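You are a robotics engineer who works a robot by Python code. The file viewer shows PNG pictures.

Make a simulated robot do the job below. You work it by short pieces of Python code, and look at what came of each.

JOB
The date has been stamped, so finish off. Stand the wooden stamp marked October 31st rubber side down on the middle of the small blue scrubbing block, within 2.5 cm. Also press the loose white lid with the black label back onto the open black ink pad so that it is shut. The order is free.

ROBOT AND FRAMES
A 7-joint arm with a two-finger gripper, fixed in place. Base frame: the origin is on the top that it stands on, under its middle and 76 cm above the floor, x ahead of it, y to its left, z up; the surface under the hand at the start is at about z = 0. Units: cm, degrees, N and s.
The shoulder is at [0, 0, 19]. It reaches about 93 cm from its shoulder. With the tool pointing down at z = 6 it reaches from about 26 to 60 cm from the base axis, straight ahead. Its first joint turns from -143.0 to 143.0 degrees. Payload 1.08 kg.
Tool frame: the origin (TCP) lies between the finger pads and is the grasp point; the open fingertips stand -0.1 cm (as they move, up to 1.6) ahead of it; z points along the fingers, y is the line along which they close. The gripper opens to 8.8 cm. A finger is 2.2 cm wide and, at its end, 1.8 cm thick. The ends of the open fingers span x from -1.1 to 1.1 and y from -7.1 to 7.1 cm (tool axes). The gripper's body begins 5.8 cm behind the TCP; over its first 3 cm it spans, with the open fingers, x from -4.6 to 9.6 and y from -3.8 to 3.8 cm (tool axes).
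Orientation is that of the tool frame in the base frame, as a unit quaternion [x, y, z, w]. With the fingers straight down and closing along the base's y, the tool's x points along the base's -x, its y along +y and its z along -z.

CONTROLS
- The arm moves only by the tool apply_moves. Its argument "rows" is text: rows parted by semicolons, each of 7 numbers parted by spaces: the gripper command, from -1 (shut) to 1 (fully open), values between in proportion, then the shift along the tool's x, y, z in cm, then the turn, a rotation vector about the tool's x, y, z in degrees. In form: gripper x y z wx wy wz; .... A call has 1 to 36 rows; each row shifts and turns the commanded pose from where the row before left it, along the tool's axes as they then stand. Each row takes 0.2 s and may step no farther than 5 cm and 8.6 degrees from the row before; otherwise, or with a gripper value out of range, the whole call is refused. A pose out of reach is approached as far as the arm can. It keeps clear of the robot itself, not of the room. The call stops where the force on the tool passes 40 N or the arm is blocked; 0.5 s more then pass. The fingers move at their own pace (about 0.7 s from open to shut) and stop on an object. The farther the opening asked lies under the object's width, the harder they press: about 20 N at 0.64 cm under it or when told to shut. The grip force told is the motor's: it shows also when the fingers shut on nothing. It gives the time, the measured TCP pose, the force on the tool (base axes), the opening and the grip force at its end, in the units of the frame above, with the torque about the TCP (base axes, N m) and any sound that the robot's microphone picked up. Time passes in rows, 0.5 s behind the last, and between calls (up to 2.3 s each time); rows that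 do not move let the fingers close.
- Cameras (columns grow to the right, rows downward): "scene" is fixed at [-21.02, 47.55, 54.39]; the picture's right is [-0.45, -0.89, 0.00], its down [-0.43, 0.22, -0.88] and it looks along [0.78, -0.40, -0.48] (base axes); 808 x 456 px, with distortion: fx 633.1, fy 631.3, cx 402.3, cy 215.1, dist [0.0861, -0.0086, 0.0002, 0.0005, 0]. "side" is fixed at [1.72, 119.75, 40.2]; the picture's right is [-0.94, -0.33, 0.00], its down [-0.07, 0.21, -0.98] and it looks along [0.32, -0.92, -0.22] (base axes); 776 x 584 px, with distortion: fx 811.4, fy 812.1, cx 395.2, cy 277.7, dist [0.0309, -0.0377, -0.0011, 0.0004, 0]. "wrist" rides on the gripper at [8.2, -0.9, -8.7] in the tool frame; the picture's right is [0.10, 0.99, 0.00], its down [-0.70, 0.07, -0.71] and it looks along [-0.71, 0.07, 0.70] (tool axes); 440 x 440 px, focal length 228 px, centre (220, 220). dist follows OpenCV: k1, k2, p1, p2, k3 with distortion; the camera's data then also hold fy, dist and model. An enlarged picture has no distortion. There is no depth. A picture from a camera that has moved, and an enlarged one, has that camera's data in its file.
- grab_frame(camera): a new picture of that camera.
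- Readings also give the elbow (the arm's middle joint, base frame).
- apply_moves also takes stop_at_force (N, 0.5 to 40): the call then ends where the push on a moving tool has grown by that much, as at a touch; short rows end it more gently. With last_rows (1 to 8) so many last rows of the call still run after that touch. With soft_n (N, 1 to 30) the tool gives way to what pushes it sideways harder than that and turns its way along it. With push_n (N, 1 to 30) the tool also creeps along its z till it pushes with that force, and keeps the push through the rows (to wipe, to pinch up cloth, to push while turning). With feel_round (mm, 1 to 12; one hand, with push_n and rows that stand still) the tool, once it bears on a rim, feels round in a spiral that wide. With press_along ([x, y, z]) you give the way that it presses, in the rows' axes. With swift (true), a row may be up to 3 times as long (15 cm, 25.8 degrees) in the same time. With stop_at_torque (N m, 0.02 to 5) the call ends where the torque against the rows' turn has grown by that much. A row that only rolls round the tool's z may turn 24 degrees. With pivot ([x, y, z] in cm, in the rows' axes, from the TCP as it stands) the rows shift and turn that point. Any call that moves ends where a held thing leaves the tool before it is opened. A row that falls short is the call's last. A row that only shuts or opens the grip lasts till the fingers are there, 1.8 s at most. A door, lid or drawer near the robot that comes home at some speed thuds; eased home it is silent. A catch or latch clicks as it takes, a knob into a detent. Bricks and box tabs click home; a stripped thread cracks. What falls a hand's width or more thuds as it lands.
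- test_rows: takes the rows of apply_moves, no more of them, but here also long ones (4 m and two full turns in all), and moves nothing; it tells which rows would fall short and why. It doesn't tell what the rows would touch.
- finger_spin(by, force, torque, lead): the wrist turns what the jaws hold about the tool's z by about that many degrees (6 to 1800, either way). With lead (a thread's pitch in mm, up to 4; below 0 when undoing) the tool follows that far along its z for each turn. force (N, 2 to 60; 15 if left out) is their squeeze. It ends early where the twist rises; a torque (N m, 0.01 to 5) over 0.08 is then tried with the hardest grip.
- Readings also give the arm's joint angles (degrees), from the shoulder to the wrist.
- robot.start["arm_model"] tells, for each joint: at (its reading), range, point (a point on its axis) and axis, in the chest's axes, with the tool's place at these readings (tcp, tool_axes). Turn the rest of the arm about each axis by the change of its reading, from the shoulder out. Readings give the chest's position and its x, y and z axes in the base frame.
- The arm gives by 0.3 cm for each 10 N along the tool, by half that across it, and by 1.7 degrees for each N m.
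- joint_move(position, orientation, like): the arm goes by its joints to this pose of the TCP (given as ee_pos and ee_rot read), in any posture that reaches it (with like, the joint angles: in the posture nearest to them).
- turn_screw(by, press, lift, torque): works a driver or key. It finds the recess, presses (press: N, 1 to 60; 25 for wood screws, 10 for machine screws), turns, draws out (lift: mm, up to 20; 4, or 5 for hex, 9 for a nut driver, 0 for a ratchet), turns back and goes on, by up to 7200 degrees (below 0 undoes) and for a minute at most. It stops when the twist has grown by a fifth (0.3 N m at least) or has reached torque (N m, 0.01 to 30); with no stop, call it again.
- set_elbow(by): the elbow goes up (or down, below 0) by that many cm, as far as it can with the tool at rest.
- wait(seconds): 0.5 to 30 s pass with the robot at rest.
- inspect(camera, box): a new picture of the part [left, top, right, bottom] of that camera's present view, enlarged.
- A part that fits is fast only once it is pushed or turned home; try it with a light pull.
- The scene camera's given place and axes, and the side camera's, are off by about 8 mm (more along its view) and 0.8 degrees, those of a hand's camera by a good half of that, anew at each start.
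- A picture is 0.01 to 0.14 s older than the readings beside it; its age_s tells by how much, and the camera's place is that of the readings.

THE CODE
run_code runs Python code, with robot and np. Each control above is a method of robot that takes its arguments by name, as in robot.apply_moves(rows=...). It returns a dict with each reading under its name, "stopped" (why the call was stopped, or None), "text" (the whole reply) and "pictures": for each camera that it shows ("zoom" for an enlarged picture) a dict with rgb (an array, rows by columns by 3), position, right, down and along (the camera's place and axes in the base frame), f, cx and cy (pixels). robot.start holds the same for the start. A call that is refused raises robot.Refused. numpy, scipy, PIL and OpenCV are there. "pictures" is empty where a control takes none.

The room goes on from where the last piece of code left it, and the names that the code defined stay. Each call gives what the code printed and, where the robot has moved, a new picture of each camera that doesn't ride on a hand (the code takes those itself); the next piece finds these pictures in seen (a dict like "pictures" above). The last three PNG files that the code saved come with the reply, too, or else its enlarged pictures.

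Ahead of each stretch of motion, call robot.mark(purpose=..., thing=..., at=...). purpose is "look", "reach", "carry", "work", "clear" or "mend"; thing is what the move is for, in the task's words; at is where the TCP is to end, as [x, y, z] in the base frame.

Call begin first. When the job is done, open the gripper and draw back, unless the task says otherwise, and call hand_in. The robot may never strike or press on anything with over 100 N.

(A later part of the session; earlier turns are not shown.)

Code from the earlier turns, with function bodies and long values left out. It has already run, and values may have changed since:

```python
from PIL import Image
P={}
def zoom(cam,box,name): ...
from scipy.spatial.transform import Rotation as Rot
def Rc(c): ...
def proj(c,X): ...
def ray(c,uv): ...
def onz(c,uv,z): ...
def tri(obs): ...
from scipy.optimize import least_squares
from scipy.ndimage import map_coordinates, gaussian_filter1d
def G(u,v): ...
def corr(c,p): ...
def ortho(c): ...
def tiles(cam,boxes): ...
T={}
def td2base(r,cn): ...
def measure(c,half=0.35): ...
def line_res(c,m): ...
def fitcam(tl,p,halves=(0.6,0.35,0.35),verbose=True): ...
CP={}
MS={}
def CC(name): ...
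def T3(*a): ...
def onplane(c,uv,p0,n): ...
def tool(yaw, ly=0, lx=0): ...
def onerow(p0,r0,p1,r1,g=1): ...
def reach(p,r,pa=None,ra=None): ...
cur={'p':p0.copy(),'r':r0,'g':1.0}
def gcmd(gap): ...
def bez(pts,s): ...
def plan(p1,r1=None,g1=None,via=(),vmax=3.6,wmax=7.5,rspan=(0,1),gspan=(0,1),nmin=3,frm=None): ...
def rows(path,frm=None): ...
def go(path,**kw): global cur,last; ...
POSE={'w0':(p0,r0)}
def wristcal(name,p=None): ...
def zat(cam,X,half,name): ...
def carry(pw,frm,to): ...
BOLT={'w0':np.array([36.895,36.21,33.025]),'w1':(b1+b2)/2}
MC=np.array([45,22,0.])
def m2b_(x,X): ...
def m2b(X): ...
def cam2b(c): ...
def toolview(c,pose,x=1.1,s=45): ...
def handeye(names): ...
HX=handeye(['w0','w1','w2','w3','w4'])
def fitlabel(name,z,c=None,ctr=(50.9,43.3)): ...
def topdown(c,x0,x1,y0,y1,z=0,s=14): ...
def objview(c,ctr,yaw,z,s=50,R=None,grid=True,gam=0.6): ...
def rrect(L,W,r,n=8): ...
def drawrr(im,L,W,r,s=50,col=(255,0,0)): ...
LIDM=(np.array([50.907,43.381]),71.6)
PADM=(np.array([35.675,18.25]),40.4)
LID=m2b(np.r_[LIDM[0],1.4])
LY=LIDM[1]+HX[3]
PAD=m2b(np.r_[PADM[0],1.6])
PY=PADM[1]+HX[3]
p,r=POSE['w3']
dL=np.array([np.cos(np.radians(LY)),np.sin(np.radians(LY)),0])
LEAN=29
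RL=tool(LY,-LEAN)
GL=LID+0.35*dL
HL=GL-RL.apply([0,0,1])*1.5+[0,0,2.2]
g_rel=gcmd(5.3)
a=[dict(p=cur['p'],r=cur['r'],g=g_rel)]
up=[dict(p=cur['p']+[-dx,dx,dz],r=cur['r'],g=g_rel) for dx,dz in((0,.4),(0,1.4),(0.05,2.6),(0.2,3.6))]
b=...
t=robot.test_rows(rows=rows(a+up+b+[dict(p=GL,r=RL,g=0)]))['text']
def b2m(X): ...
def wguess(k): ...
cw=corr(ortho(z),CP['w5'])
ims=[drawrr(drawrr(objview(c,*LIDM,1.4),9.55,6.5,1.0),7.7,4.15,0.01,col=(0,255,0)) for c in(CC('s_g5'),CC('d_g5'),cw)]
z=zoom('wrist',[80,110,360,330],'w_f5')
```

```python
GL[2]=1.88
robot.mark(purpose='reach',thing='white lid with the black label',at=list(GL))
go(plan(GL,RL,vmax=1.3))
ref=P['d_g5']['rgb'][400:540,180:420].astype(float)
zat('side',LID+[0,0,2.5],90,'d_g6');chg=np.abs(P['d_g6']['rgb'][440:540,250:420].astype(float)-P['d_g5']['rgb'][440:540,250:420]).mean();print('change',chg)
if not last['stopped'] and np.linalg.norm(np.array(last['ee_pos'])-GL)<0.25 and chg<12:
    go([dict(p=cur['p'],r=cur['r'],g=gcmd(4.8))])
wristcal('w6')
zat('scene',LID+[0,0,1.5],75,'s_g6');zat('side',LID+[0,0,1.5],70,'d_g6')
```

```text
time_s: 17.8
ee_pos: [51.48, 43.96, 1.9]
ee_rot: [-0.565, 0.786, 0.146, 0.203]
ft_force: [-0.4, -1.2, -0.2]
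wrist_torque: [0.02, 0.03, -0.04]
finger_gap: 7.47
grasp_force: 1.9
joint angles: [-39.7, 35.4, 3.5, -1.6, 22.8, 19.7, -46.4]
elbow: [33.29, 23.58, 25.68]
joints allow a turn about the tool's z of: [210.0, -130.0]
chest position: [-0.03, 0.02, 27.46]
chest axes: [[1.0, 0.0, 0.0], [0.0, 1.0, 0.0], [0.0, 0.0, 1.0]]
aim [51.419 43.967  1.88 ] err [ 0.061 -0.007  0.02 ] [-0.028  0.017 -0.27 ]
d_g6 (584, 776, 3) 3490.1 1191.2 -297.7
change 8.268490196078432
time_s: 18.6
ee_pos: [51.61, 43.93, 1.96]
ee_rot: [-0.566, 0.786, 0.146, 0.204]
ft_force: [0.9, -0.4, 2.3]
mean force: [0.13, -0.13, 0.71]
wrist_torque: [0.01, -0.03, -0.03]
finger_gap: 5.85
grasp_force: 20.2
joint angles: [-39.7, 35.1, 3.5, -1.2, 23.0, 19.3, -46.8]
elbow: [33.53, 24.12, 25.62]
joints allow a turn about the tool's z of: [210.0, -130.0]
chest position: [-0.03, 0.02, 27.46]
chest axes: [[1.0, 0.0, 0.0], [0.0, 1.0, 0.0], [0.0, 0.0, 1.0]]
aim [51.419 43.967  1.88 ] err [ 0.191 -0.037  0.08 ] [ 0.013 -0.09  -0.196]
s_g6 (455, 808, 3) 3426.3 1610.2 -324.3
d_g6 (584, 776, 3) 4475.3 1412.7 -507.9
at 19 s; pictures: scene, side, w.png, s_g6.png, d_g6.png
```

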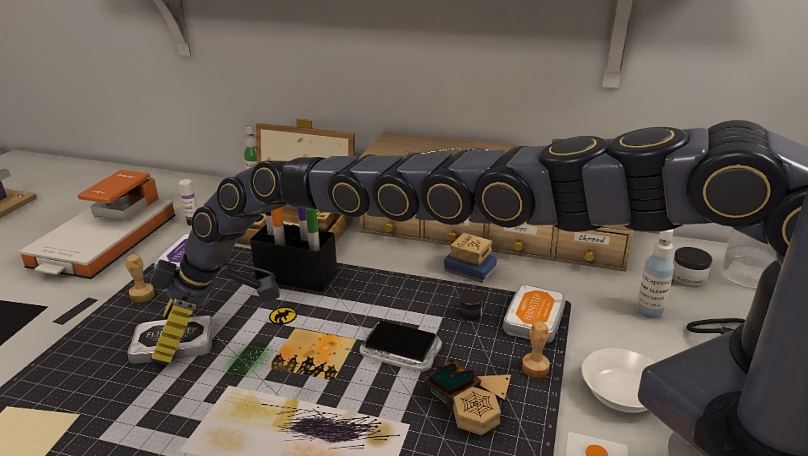

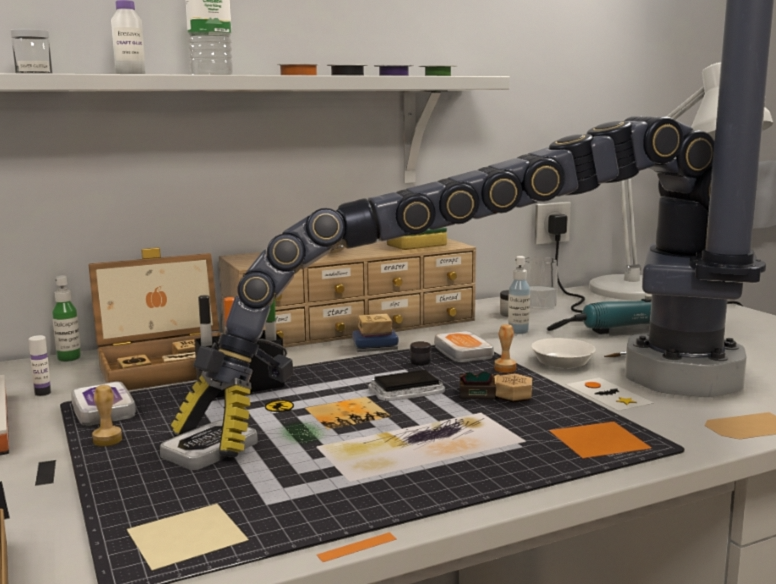

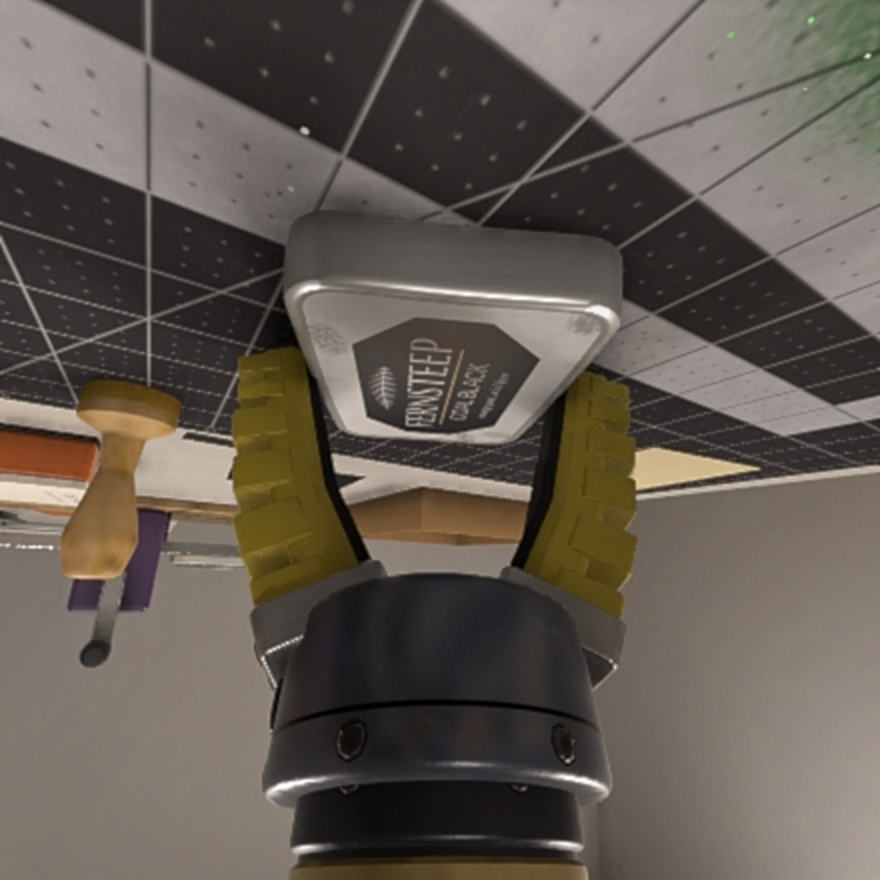

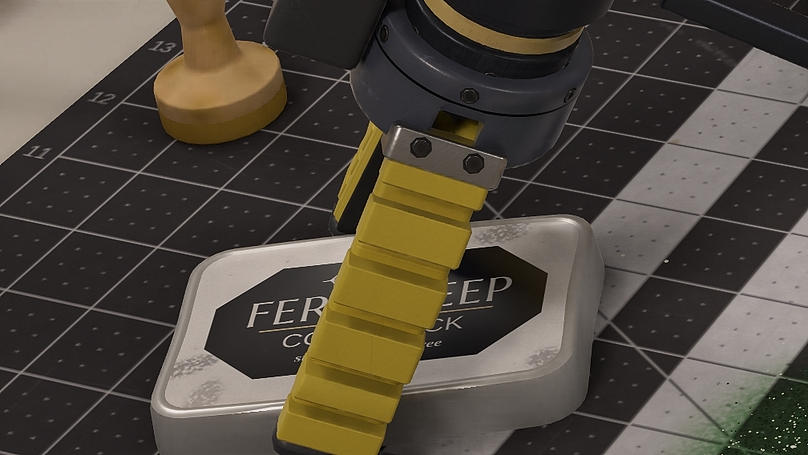

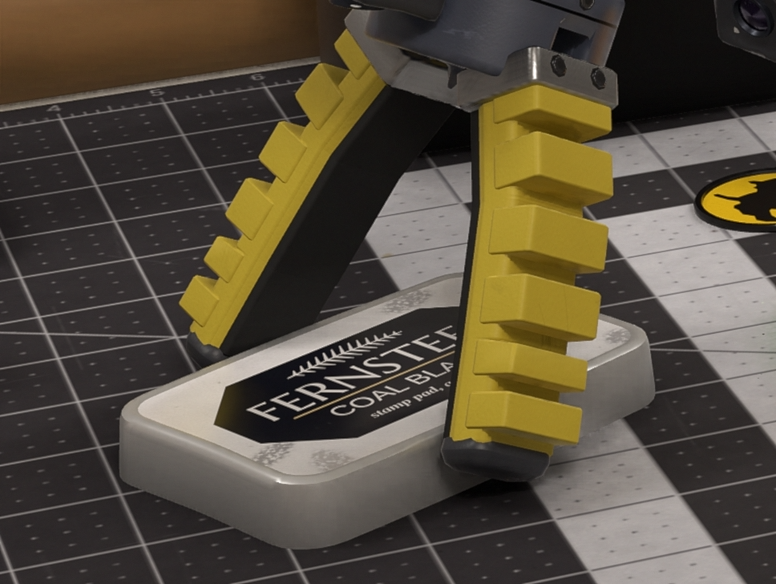

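```python
CP['w6'],MS['w6']=fitcam(T['w6'],wguess('w6'))
OCT=np.array([(3.85,.76),(2.54,2.06),(-2.54,2.06),(-3.85,.76),(-3.85,-.76),(-2.54,-2.06),(2.54,-2.06),(3.85,-.76)])
EP=[];EN=[]
for i in range(8):
    a_,b_=OCT[i],OCT[(i+1)%8];L=np.linalg.norm(b_-a_);t_=(b_-a_)/L
    for s_ in np.arange(0.2,L-0.15,0.15): EP.append([*(a_+t_*s_),0]);EN.append([t_[1],-t_[0],0])
EP=np.array(EP);EN=np.array(EN)
def poseR(x): return Rot.from_euler('ZYX',x[3:6],degrees=True)
def fitlid(cams,x,EP=EP,EN=EN,mincon=45,hs=(0.35,0.2,0.15)):
    x=np.array(x,float)
    for h in hs:
        obs=[];t=np.linspace(-h,h,41)
        for c in cams:
            g=c['rgb'].astype(float).mean(2);R=poseR(x);H,W=g.shape;ii=[];qq=[];nn=[]
            for i in range(len(EP)):
                uv=proj(c,R.apply(EP[i]+t[:,None]*EN[i])+x[:3])
                if uv.min()<1 or uv[:,0].max()>W-2 or uv[:,1].max()>H-2: continue
                pr=map_coordinates(g,[uv[:,1]-.5,uv[:,0]-.5],order=1);lo,hi=pr[:4].mean(),pr[-4:].mean()
                px=c['rgb'][uv[:,1].astype(int),uv[:,0].astype(int)].astype(int)
                if hi-lo<mincon or (px.max(1)-px.min(1)).max()>35: continue
                ab=pr>(lo+hi)/2;k=np.nonzero(ab[1:]!=ab[:-1])[0]
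                if len(k)!=1: continue
                k=k[0];f=((lo+hi)/2-pr[k])/(pr[k+1]-pr[k]);q=uv[k]+f*(uv[k+1]-uv[k])
                tg=proj(c,R.apply(EP[i]+0.05*np.cross([0,0,1],EN[i]))+x[:3])-uv[20];n=np.array([tg[1],-tg[0]]);n/=np.linalg.norm(n)
                if n@(uv[-1]-uv[0])<0:n=-n
                ii.append(i);qq.append(q);nn.append(n)
            obs.append((c,ii,np.array(qq),np.array(nn)))
        f=lambda y:np.concatenate([((proj(c,poseR(y).apply(EP[ii])+y[:3])-q)*n).sum(1) for c,ii,q,n in obs if len(ii)])
        r=least_squares(f,x,loss='soft_l1',f_scale=0.7);x=r.x
    print('fit',x,[len(o[1]) for o in obs],'rms',round(np.sqrt(np.mean(r.fun**2)),2));return x
z=zoom('wrist',[140,100,320,280],'w_l6');cw=corr(ortho(z),CP['w6'])
x5=fitlid([CC('s_g5'),CC('d_g5'),corr(ortho(P['w_l5']),CP['w5'])],[*LIDM[0],1.4,71.6,0,0])
x6=fitlid([CC('s_g6'),CC('d_g6'),cw],x5)
def inhand(x,k):
    p,r=POSE[k];return r.inv().apply(m2b(x[:3])-p),r.inv()*Rot.from_euler('z',HX[3],degrees=True)*poseR(x)
def toolfor(ih,ztop):
    r=Rot.from_euler('z',PY,degrees=True)*ih[1].inv();return m2b([*PADM[0],ztop])-r.apply(ih[0]),r
IH=inhand(x6,'w6');HP,RP=toolfor(IH,1.4+2.5);print(IH[0],HP)
path=plan(HP,RP,via=[cur['p']+[-1,-1,7],HP+[2,3,5]],rspan=(.1,.9),vmax=4)
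t=robot.test_rows(rows=rows(path+[dict(p=HP-[0,0,3],r=RP,g=0)]))['text'];print(t)
if t.startswith('every') and abs(x6[4])<3 and abs(x6[5])<3:
    robot.mark(purpose='carry',thing='white lid with the black label',at=list(HP))
    go(path)
    wristcal('w7')
    zat('scene',PAD+[0,0,1],80,'s_g7');zat('side',PAD+[0,0,1.5],65,'d_g7')
```

```text
[-0.425 -0.726  0.346  0.279  0.419  0.167] 113 med abs px 0.03513676817647095 90% 0.11353152162176282
w_l6 (440, 440, 3) 556.8 195.6 293.3
fit [50.946 43.348  1.348 71.779 -0.043 -0.194] [97, 120, 120] rms 0.38
fit [51.02  43.36   1.349 71.698 -0.063 -0.192] [82, 73, 120] rms 0.57
[0.512 0.078 0.184] [36.319 18.448  4.531]
every row is in reach
time_s: 22.2
ee_pos: [36.37, 18.5, 4.44]
ee_rot: [-0.334, 0.909, 0.088, 0.235]
ft_force: [-0.4, -0.3, 0.8]
wrist_torque: [-0.02, 0.04, 0.01]
finger_gap: 5.67
grasp_force: 20.0
joint angles: [-27.2, 16.4, 28.7, 33.1, 13.4, -10.3, -79.0]
elbow: [29.13, 0.85, 38.19]
joints allow a turn about the tool's z of: [270.0, -240.0]
chest position: [-0.03, 0.02, 27.46]
chest axes: [[1.0, 0.0, 0.0], [0.0, 1.0, 0.0], [0.0, 0.0, 1.0]]
aim [36.319 18.448  4.531] err [ 0.051  0.052 -0.091] [ 0.096 -0.019  0.198]
s_g7 (455, 808, 3) 3205.8 390.4 -353.1
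d_g7 (584, 776, 3) 4838.0 335.6 -246.1
at 22 s; pictures: scene, side, w.png, s_g7.png, d_g7.png
```

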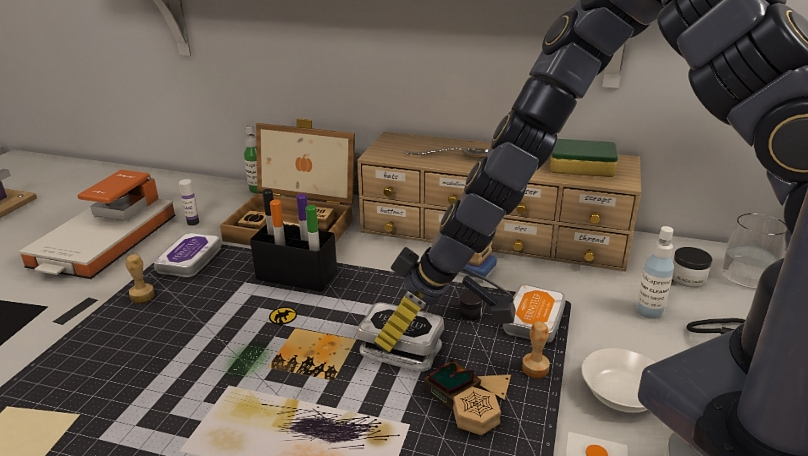

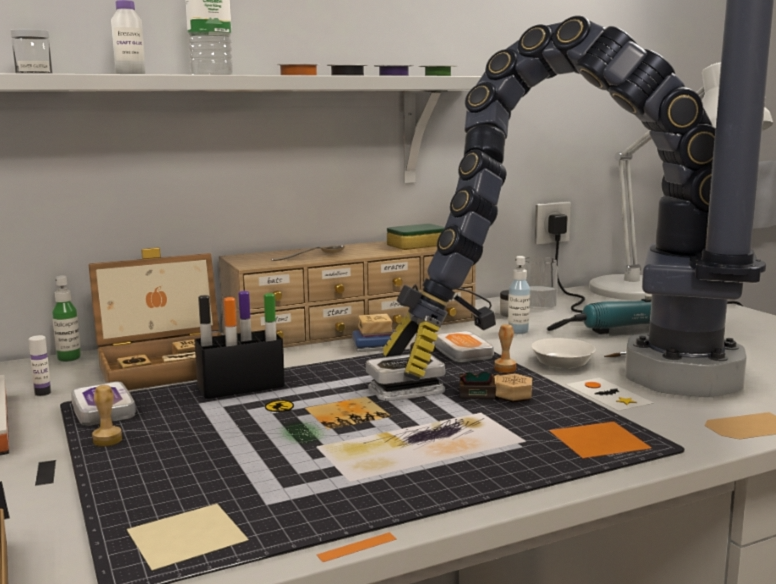

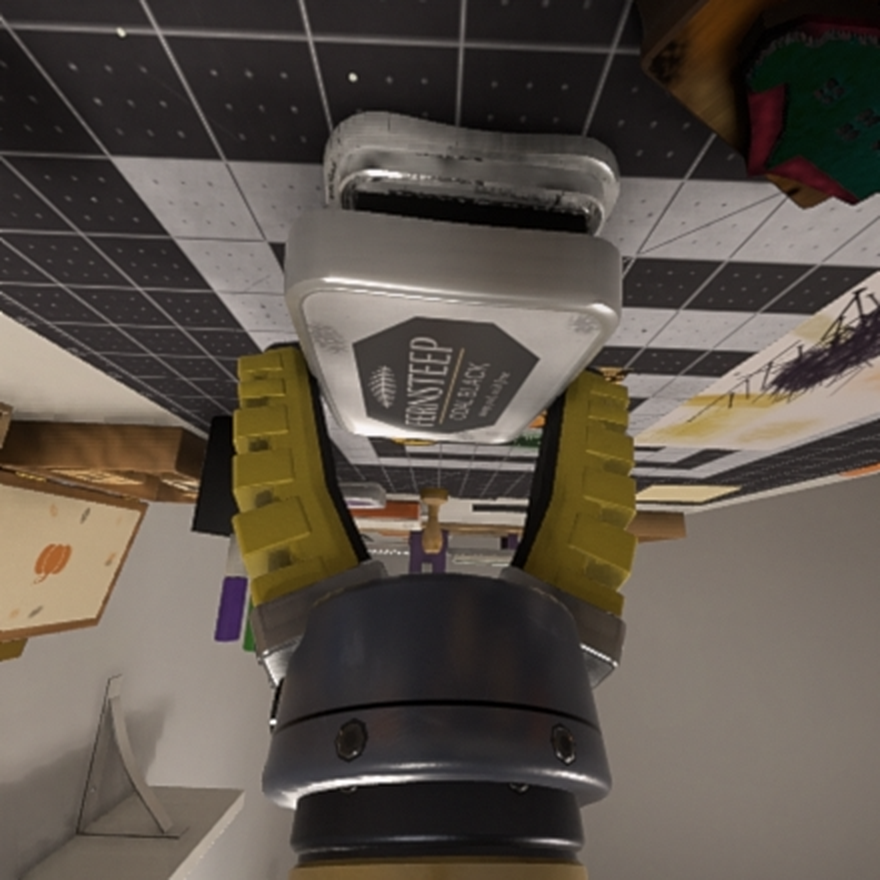

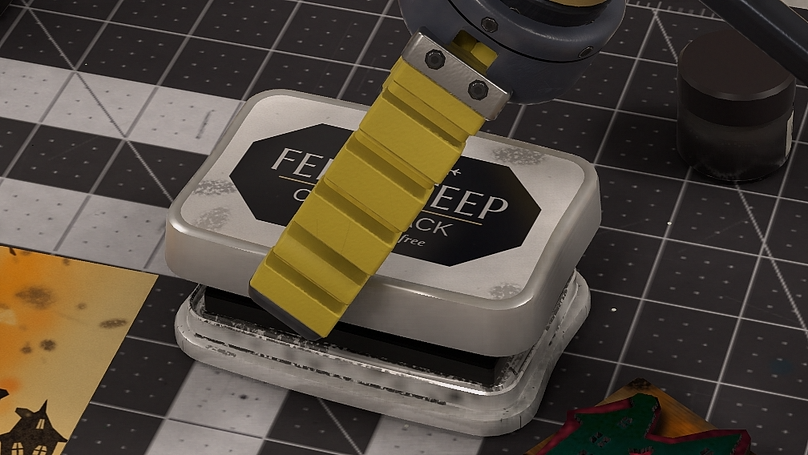

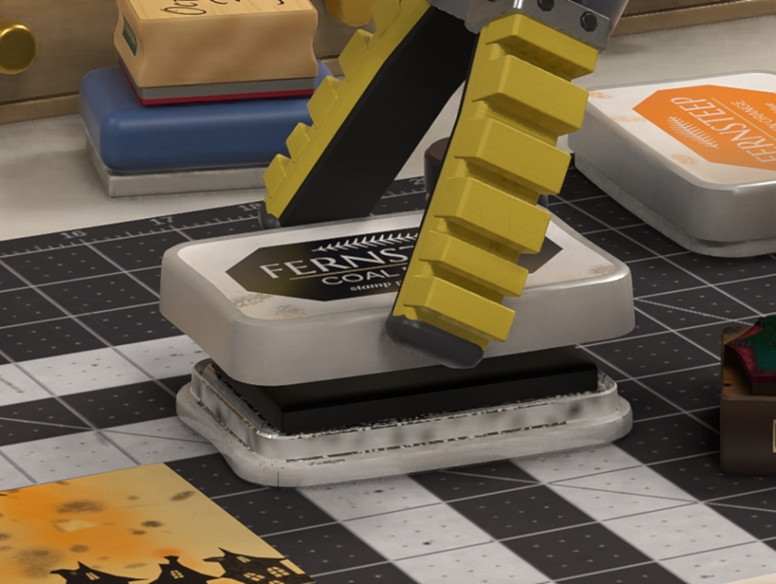

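```python
print(wguess('w7'));CP['w7'],MS['w7']=fitcam(T['w7'],wguess('w7'))
z=zoom('wrist',[135,45,325,235],'w_l7');cw=corr(ortho(z),CP['w7'])
x7=fitlid([CC('s_g7'),CC('d_g7'),cw],[*PADM[0],3.8,40.4,0,0]);print('pad',PADM,inhand(x7,'w7')[0])
cams=(CC('s_g7'),CC('d_g7'),cw)
r1=[drawrr(objview(c,*PADM,0.),9.55,6.5,1.0) for c in cams]
r2=[drawrr(objview(c,x7[:3],0,-1.35,R=poseR(x7)),9.55,6.5,1.0) for c in cams]
r3=[drawrr(objview(c,*PADM,0.95),8.5,5.4,0.7) for c in cams]
Image.fromarray(np.vstack([np.hstack(r) for r in(r1,r2,r3)])).save('a.png')
```

```text
[-0.621 -0.317  0.282  0.44   0.166  0.039]
[-0.636 -0.389  0.235  0.42   0.216  0.04 ] 217 med abs px 0.04515631608295363 90% 0.14082159431982474
w_l7 (440, 440, 3) 527.5 196.8 405.3
fit [35.903 18.063  3.797 40.664  0.075  0.086] [82, 69, 120] rms 0.51
pad (array([35.675, 18.25 ]), 40.4) [ 0.535 -0.221  0.185]
at 22 s; pictures: w_l7.png, a.png
```

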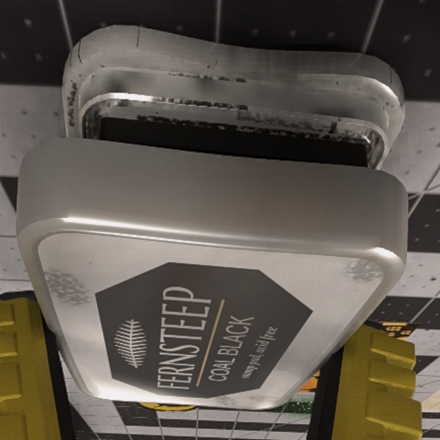

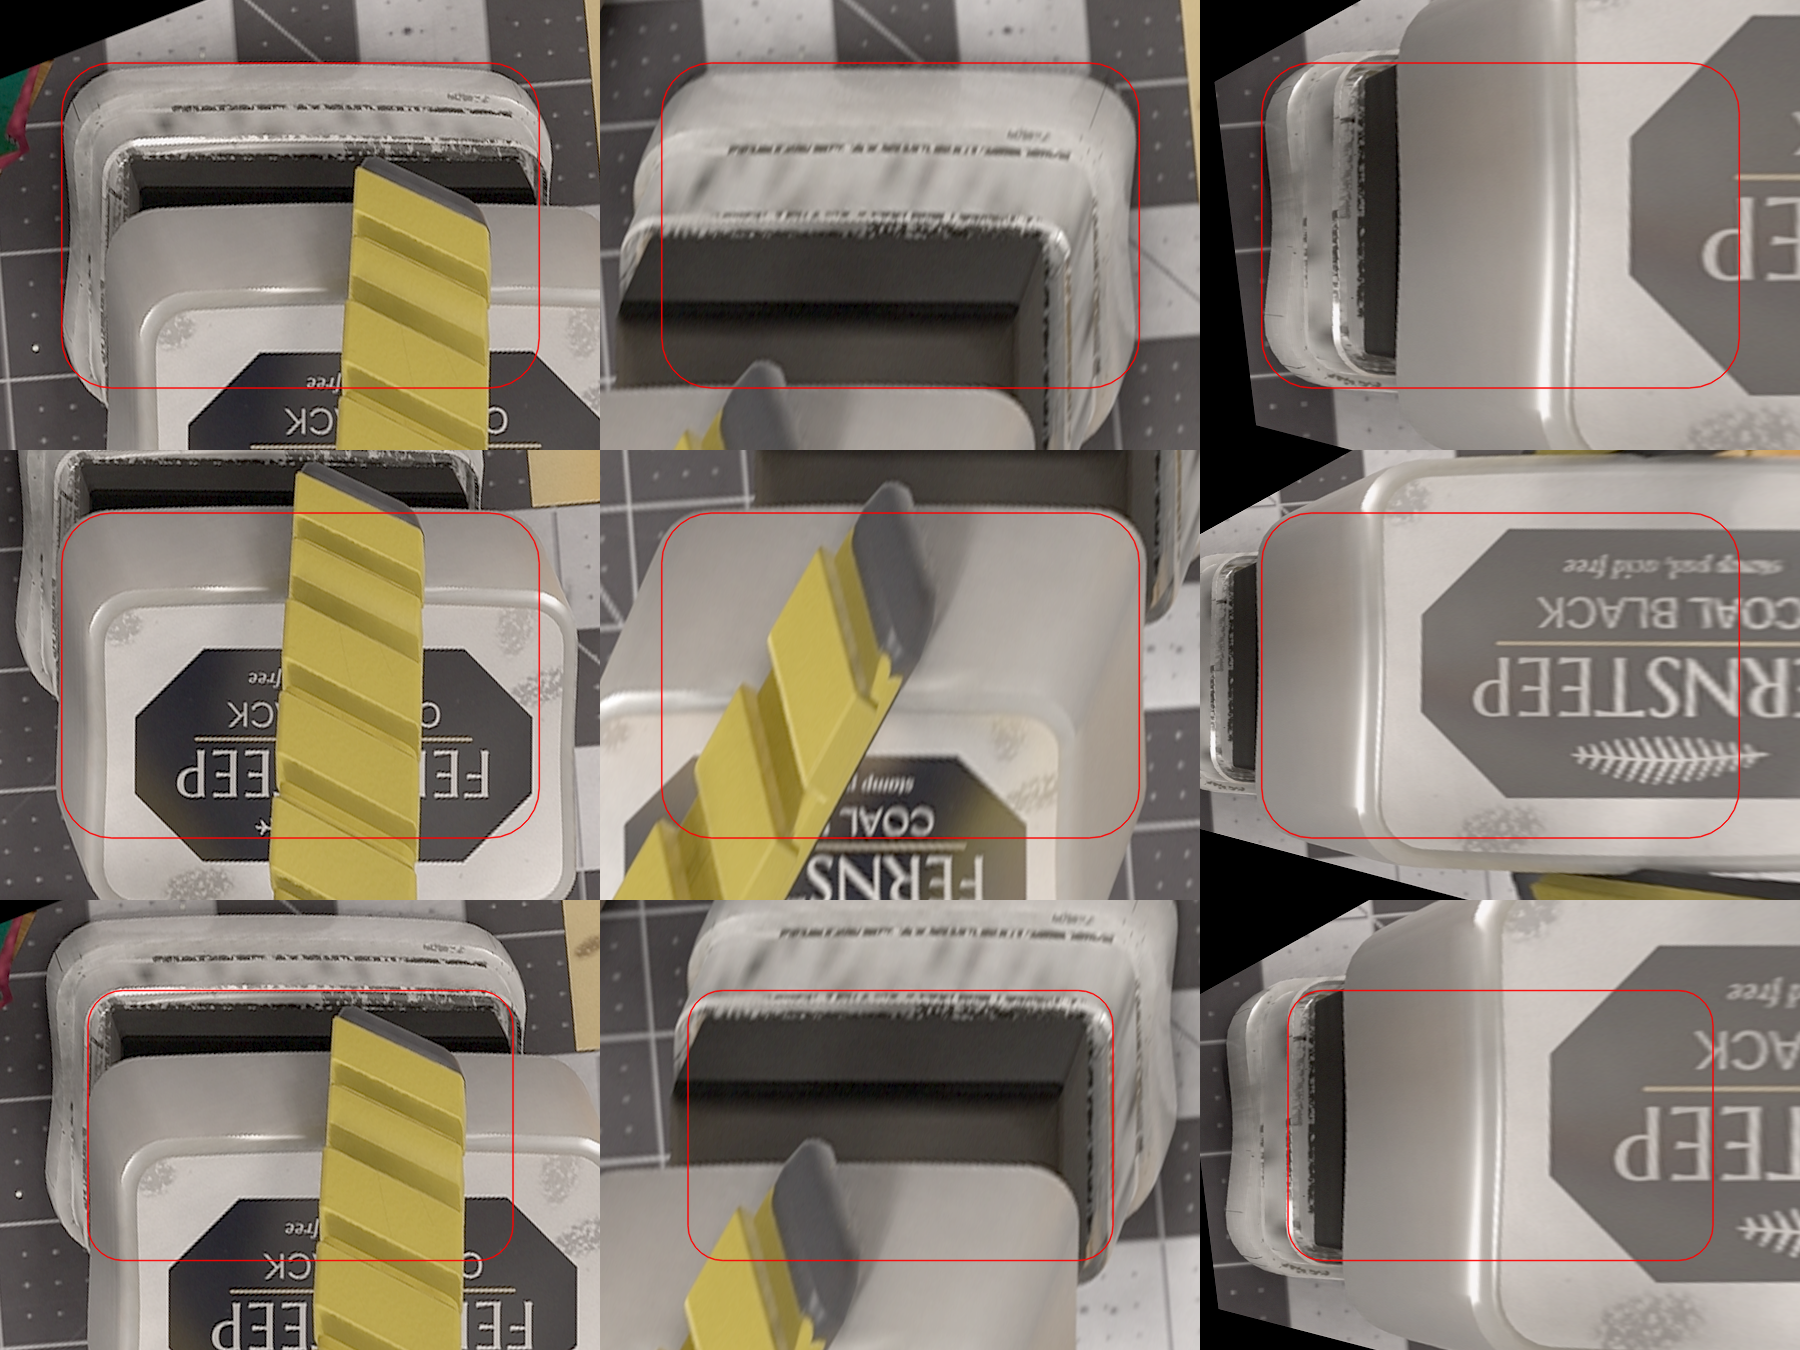

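```python
for k in('w0','w1','w2','w3','w4','w5','w6','w7'):
    p,r=POSE[k];print(k,r.inv().apply(T[k][0]['position']-p),r.inv().apply(T[k][-1]['position']-p),r.inv().apply(P[k]['position']-p))
print(P['w_l7']['position'],T['w7'][0]['position'],P['w_l6']['position'],T['w6'][0]['position'])
gf=robot.grab_frame(camera='wrist');print(gf['text'],gf.keys())
fitlid([cw],x7);fitlid([CC('s_g7'),CC('d_g7')],x7)
zat('scene',PAD+[0,0,1],80,'s_g7b');zat('side',PAD+[0,0,1.5],65,'d_g7b')
fitlid([CC('s_g7b'),CC('d_g7b')],x7)
# felt outline, all earlier views
cs=[CC('s_pad'),CC('d_pad'),CC('w_pad')]
r1=[drawrr(objview(c,*PADM,1.58,gam=.45),7.68,4.8,0.1) for c in cs]
cs2=[corr(T['w1'][4],CP['w1']),corr(ortho(P['w3']),CP['w3']),cw]
r2=[drawrr(objview(c,*PADM,zz,gam=.45),7.68,4.8,0.1) for c,zz in zip(cs2,(1.58,1.58,.95))]
Image.fromarray(np.vstack([np.hstack(r) for r in(r1,r2)])).save('a.png')
```

```text
w0 [ 8.08 -0.82 -8.75] [ 8.08 -0.82 -8.75] [ 8.08 -0.82 -8.75]
w1 [ 8.163 -1.026 -8.752] [ 8.163 -1.026 -8.752] [ 8.163 -1.026 -8.752]
w2 [ 8.252 -0.913 -8.813] [ 8.252 -0.913 -8.813] [ 8.252 -0.913 -8.813]
w3 [ 8.146 -0.895 -8.785] [ 8.146 -0.895 -8.785] [ 8.146 -0.895 -8.785]
w4 [ 8.322 -0.923 -8.768] [ 8.322 -0.923 -8.768] [ 8.322 -0.923 -8.768]
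w5 [ 8.214 -0.847 -8.679] [ 8.214 -0.847 -8.679] [ 8.214 -0.847 -8.679]
w6 [ 8.294 -0.614 -8.733] [ 8.294 -0.614 -8.733] [ 8.294 -0.614 -8.733]
w7 [ 8.231 -0.971 -8.831] [ 8.231 -0.971 -8.831] [ 8.231 -0.971 -8.831]
[28.26 10.31  8.16] [28.26 10.31  8.16] [48.54 32.84  5.57] [48.54 32.84  5.57]
taken dict_keys(['stopped', 'text', 'taken', 'pictures'])
fit [35.835 17.995  3.834 40.505  0.37   0.299] [120] rms 0.17
fit [35.91  18.066  3.794 40.83   0.016  0.026] [82, 68] rms 0.35
s_g7b (455, 808, 3) 3205.8 390.4 -353.1
d_g7b (584, 776, 3) 4838.0 335.6 -246.1
fit [35.91  18.066  3.794 40.828  0.017  0.026] [82, 69] rms 0.35
at 22 s; pictures: s_g7b.png, d_g7b.png, a.png
```

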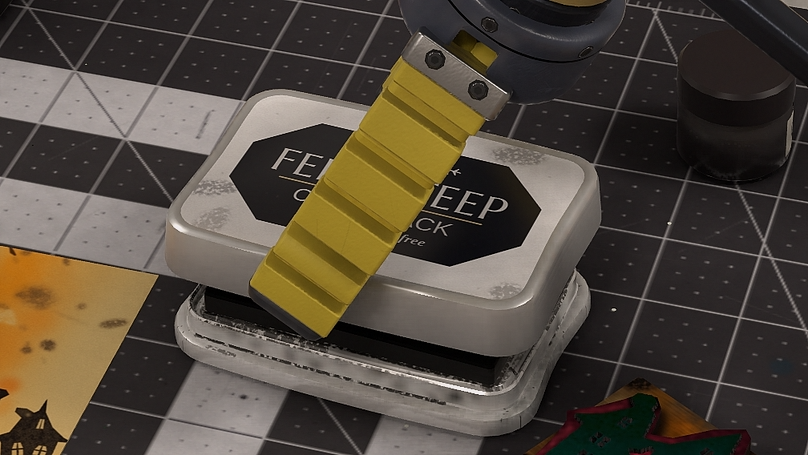

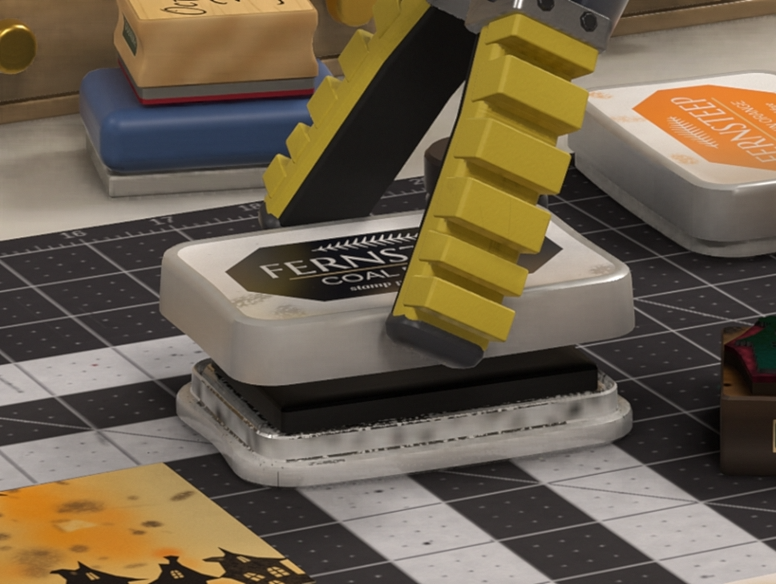

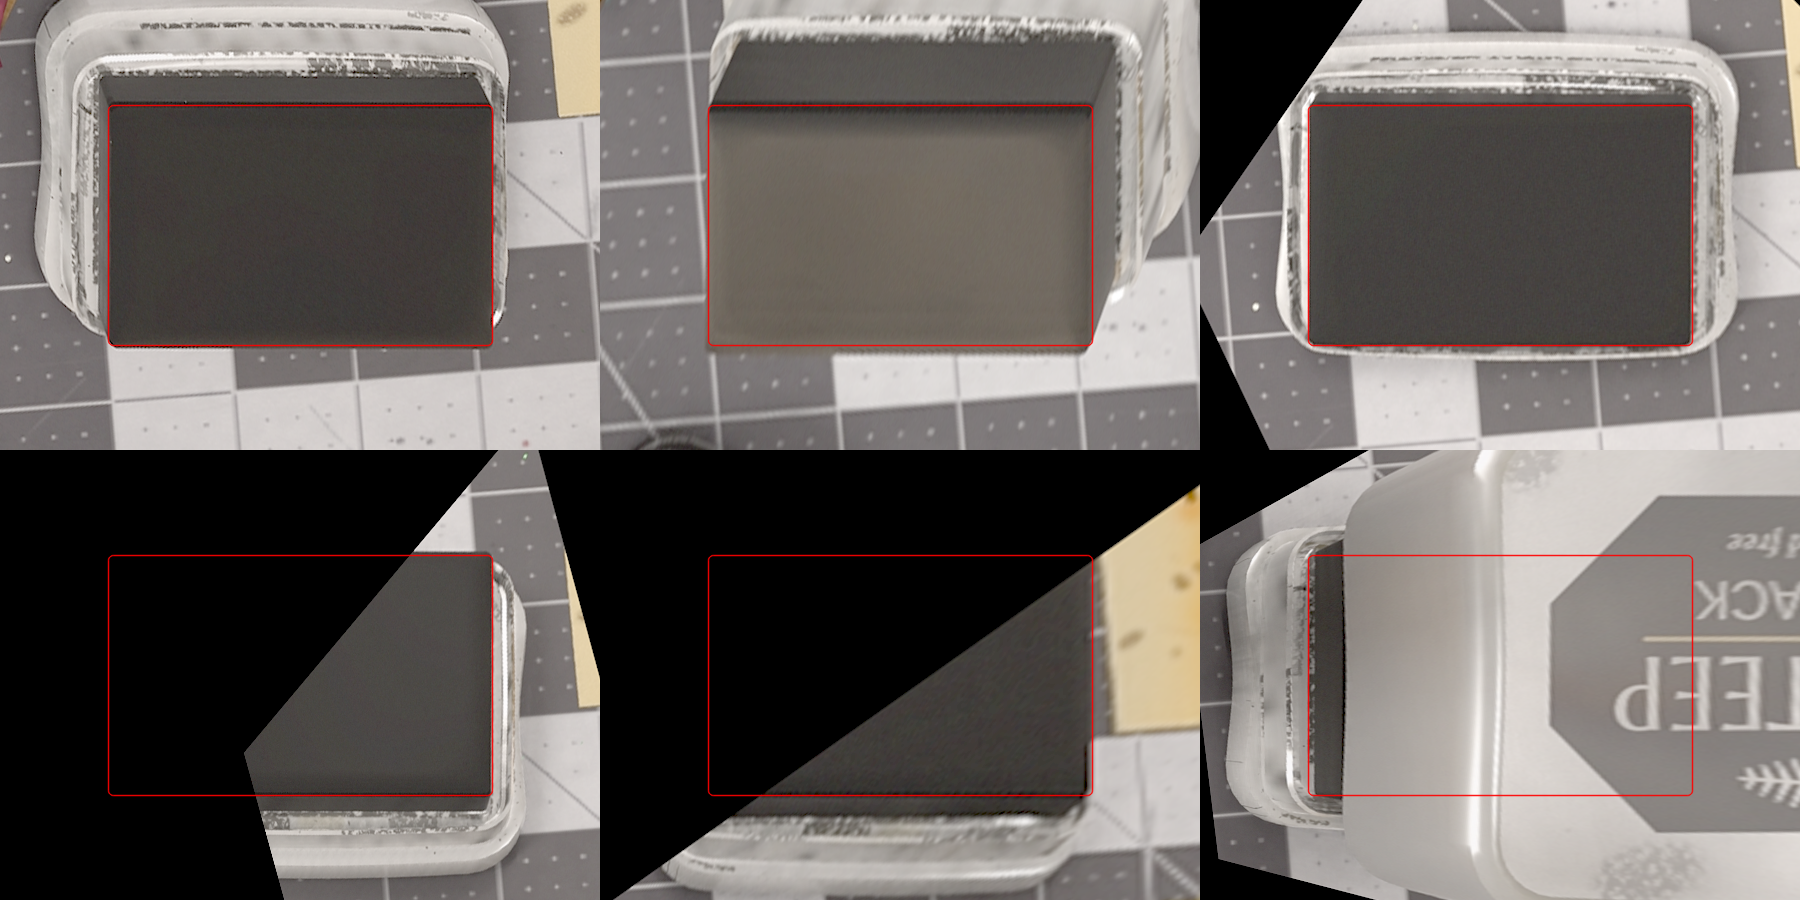

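```python
zoom('scene',[480,275,600,345],'s_or');zoom('side',[420,315,510,380],'d_or')
print('shut orange pad');T3('s_a',(704,222),'d_peg',(89,204)) if False else None
pa=cur['p'].copy();dxy=np.array([-0.245,0.205,0]);rr=Rot.from_euler('z',-0.3,degrees=True)*cur['r']
path=[dict(p=pa+dxy*f+[0,0,-dz],r=rr,g=cur['g']) for f,dz in((.5,.25),(.9,.6),(1,.95),(1,1.25),(1,1.5),(1,1.7),(1,1.85),(1,2.0),(1,2.12))]
robot.mark(purpose='carry',thing='white lid with the black label',at=list(path[-1]['p']))
go(path,stop_at_force=5)
if last['stopped']: cur['p']=np.r_[path[-1]['p'][:2],last['ee_pos'][2]];cur['r']=rr
wristcal('w8')
zat('scene',PAD+[0,0,1],80,'s_g8');zat('side',PAD+[0,0,1.5],65,'d_g8')
x8=fitlid([CC('s_g8'),CC('d_g8')],[*PADM[0],3.8+last['ee_pos'][2]-4.44,40.4,0,0])
```

```text
s_or (455, 808, 3) 4110.7 -482.9 -386.4
d_or (584, 776, 3) 7000.1 -214.1 -309.9
shut orange pad
time_s: 24.4
ee_pos: [36.11, 18.69, 2.6]
ee_rot: [-0.33, 0.91, 0.086, 0.235]
ft_force: [-0.5, 0.6, 1.3]
wrist_torque: [-0.02, -0.06, 0.0]
finger_gap: 5.81
grasp_force: 19.8
joint angles: [-29.0, 17.6, 29.3, 32.8, 8.5, -10.7, -74.5]
elbow: [29.48, 1.41, 36.57]
joints allow a turn about the tool's z of: [260.0, -230.0]
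chest position: [-0.03, 0.02, 27.46]
chest axes: [[1.0, 0.0, 0.0], [0.0, 1.0, 0.0], [0.0, 0.0, 1.0]]
stopped in row 8: the force on the tool changed by as much as was asked; the commanded pose now lies on the row's line, as far along as the tool got
aim [36.074 18.653  2.411] err [0.036 0.037 0.189] [-0.015 -0.028 -0.011]
s_g8 (455, 808, 3) 3205.8 390.4 -353.1
d_g8 (584, 776, 3) 4838.0 335.6 -246.1
fit [35.677 18.344  2.046 40.305 -0.12  -0.122] [81, 71] rms 0.37
at 24 s; pictures: scene, side, w.png, s_g8.png, d_g8.png
```

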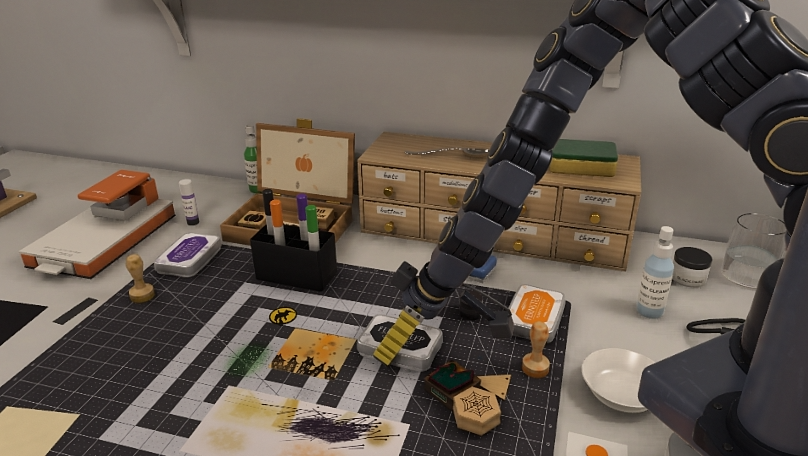

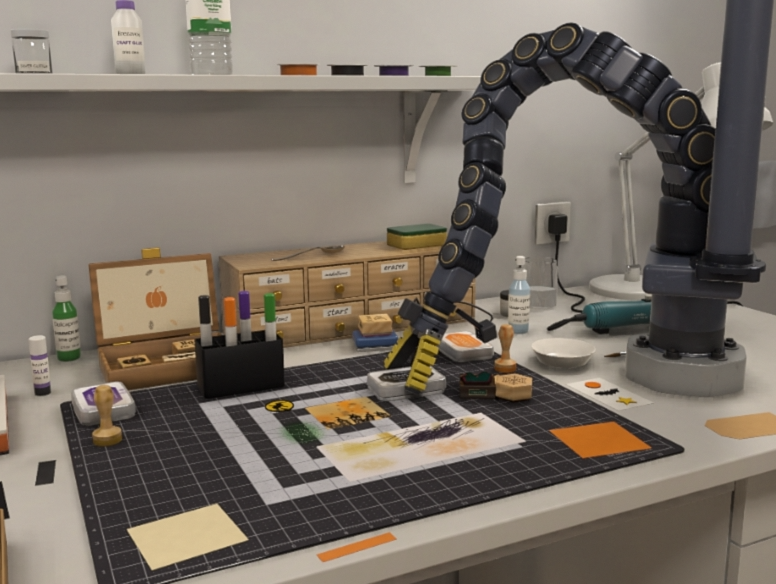

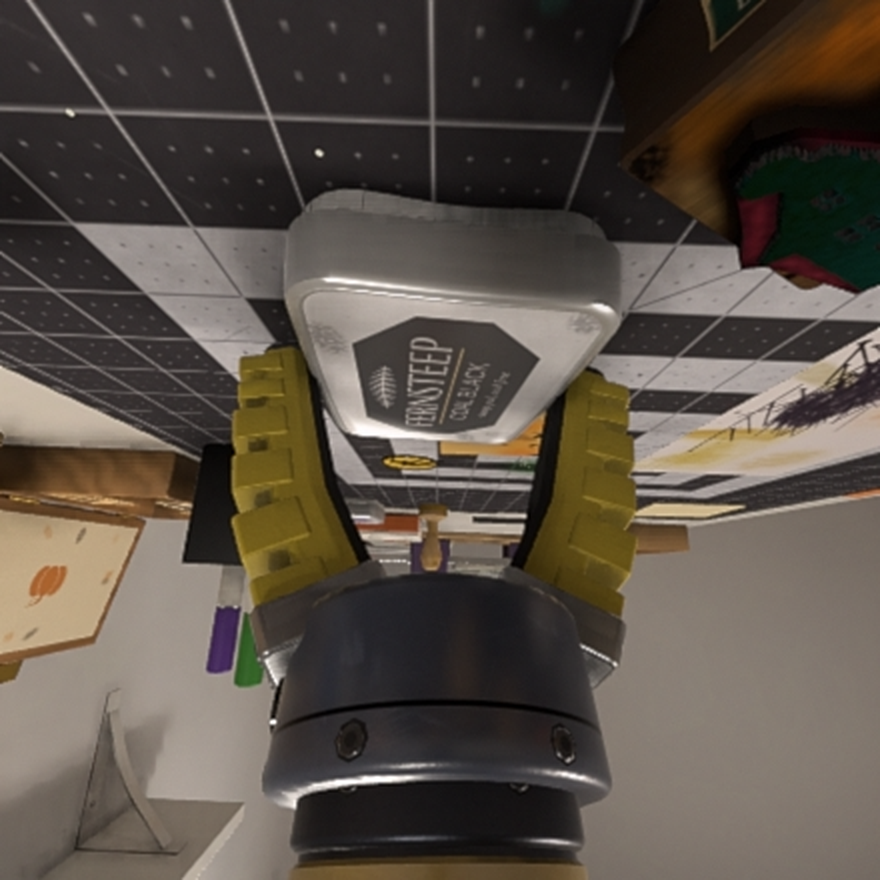

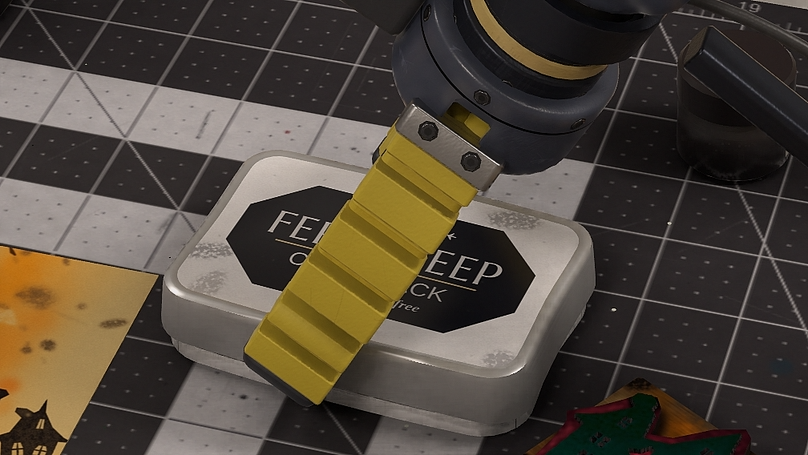

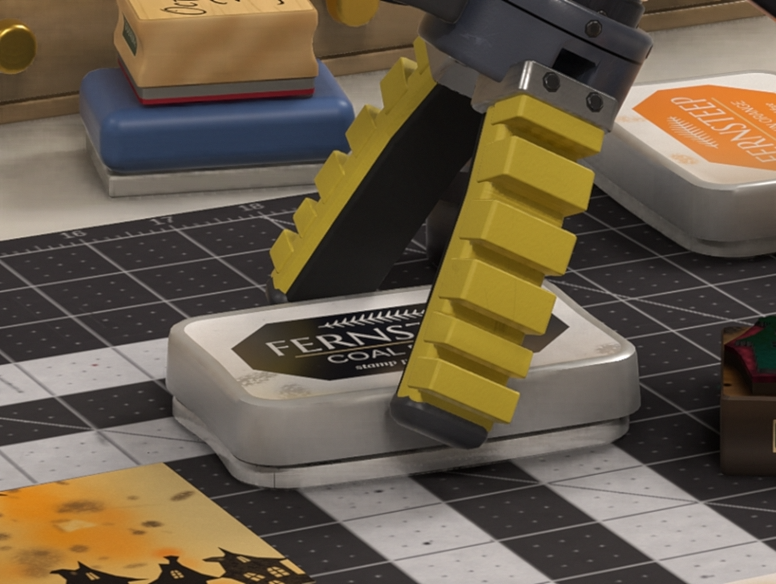

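```python
def blue(c):
    d=dict(c);d['rgb']=np.repeat(c['rgb'][...,2:3],3,2);return d
o=T3('s_a',(752,228),'d_peg',(148,178))
co=[blue(corr(T['scene'][4],CP['scene'])),blue(CC('d_peg')),blue(CC('s_a'))]
xo=fitlid(co,[*o,-45,0,0],hs=(.8,.5,.3,.15),mincon=60)
Image.fromarray(np.hstack([drawrr(objview(c,xo[:3],0,0,R=poseR(xo)),7.7,4.12,.01) for c in co[:2]])).save('a.png')
```

```text
[32.537 -0.427  2.   ] [0.134 0.134]
fit [ 32.52   -0.422   1.935 -50.84   -0.087  -0.176] [111, 119, 96] rms 0.45
at 24 s; pictures: a.png
```

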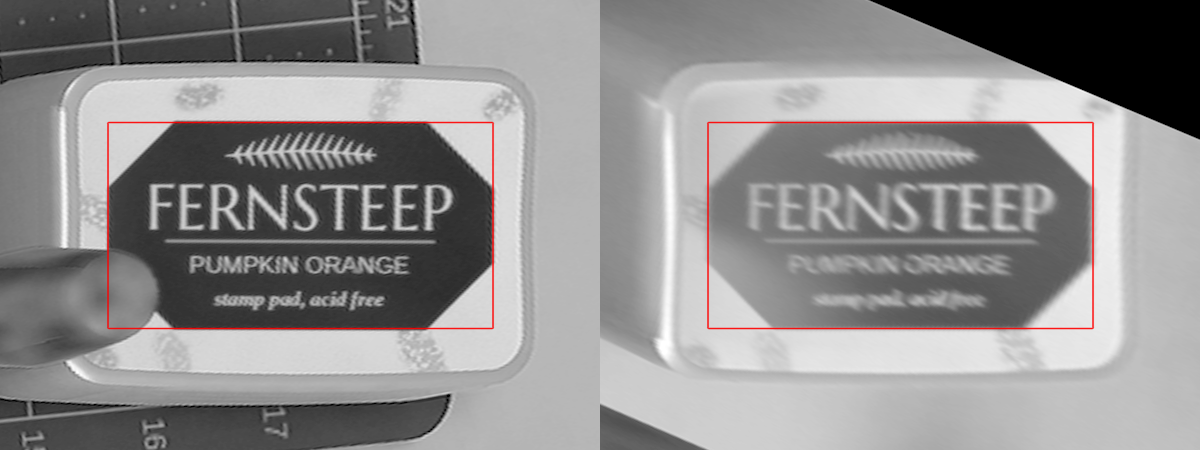

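```python
pa=cur['p'].copy()
path=[dict(p=pa+[0,0,-dz],r=cur['r'],g=cur['g']) for dz in(.15,.3,.45,.57,.67,.75,.82,.88)]
robot.mark(purpose='work',thing='white lid with the black label',at=list(pa-[0,0,.2]))
go(path,stop_at_force=20)
if last['stopped']: cur['p']=np.r_[path[-1]['p'][:2],last['ee_pos'][2]];cur['r']=rr
wristcal('w9')
zat('scene',PAD+[0,0,1],80,'s_g9');zat('side',PAD+[0,0,1.5],65,'d_g9')
x9=fitlid([CC('s_g9'),CC('d_g9')],[*PADM[0],1.93,40.4,0,0])
```

```text
time_s: 26.2
ee_pos: [36.24, 18.66, 2.47]
ee_rot: [-0.33, 0.91, 0.087, 0.236]
ft_force: [-0.2, 1.3, 17.2]
wrist_torque: [-0.02, 0.08, -0.04]
finger_gap: 6.23
grasp_force: 19.0
joint angles: [-29.4, 17.8, 29.6, 32.6, 7.9, -10.7, -74.4]
elbow: [29.28, 1.22, 36.39]
joints allow a turn about the tool's z of: [260.0, -230.0]
chest position: [-0.03, 0.02, 27.46]
chest axes: [[1.0, 0.0, 0.0002], [0.0, 1.0, 0.0001], [-0.0002, -0.0001, 1.0]]
heard: snap
aim [36.074 18.653  1.72 ] err [0.166 0.007 0.75 ] [ 0.127 -0.095  0.006]
s_g9 (455, 808, 3) 3205.8 390.4 -353.1
d_g9 (584, 776, 3) 4838.0 335.6 -246.1
fit [35.699 18.327  1.907 40.394 -0.166 -0.059] [81, 71] rms 0.37
at 26 s; pictures: scene, side, w.png, s_g9.png, d_g9.png
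```

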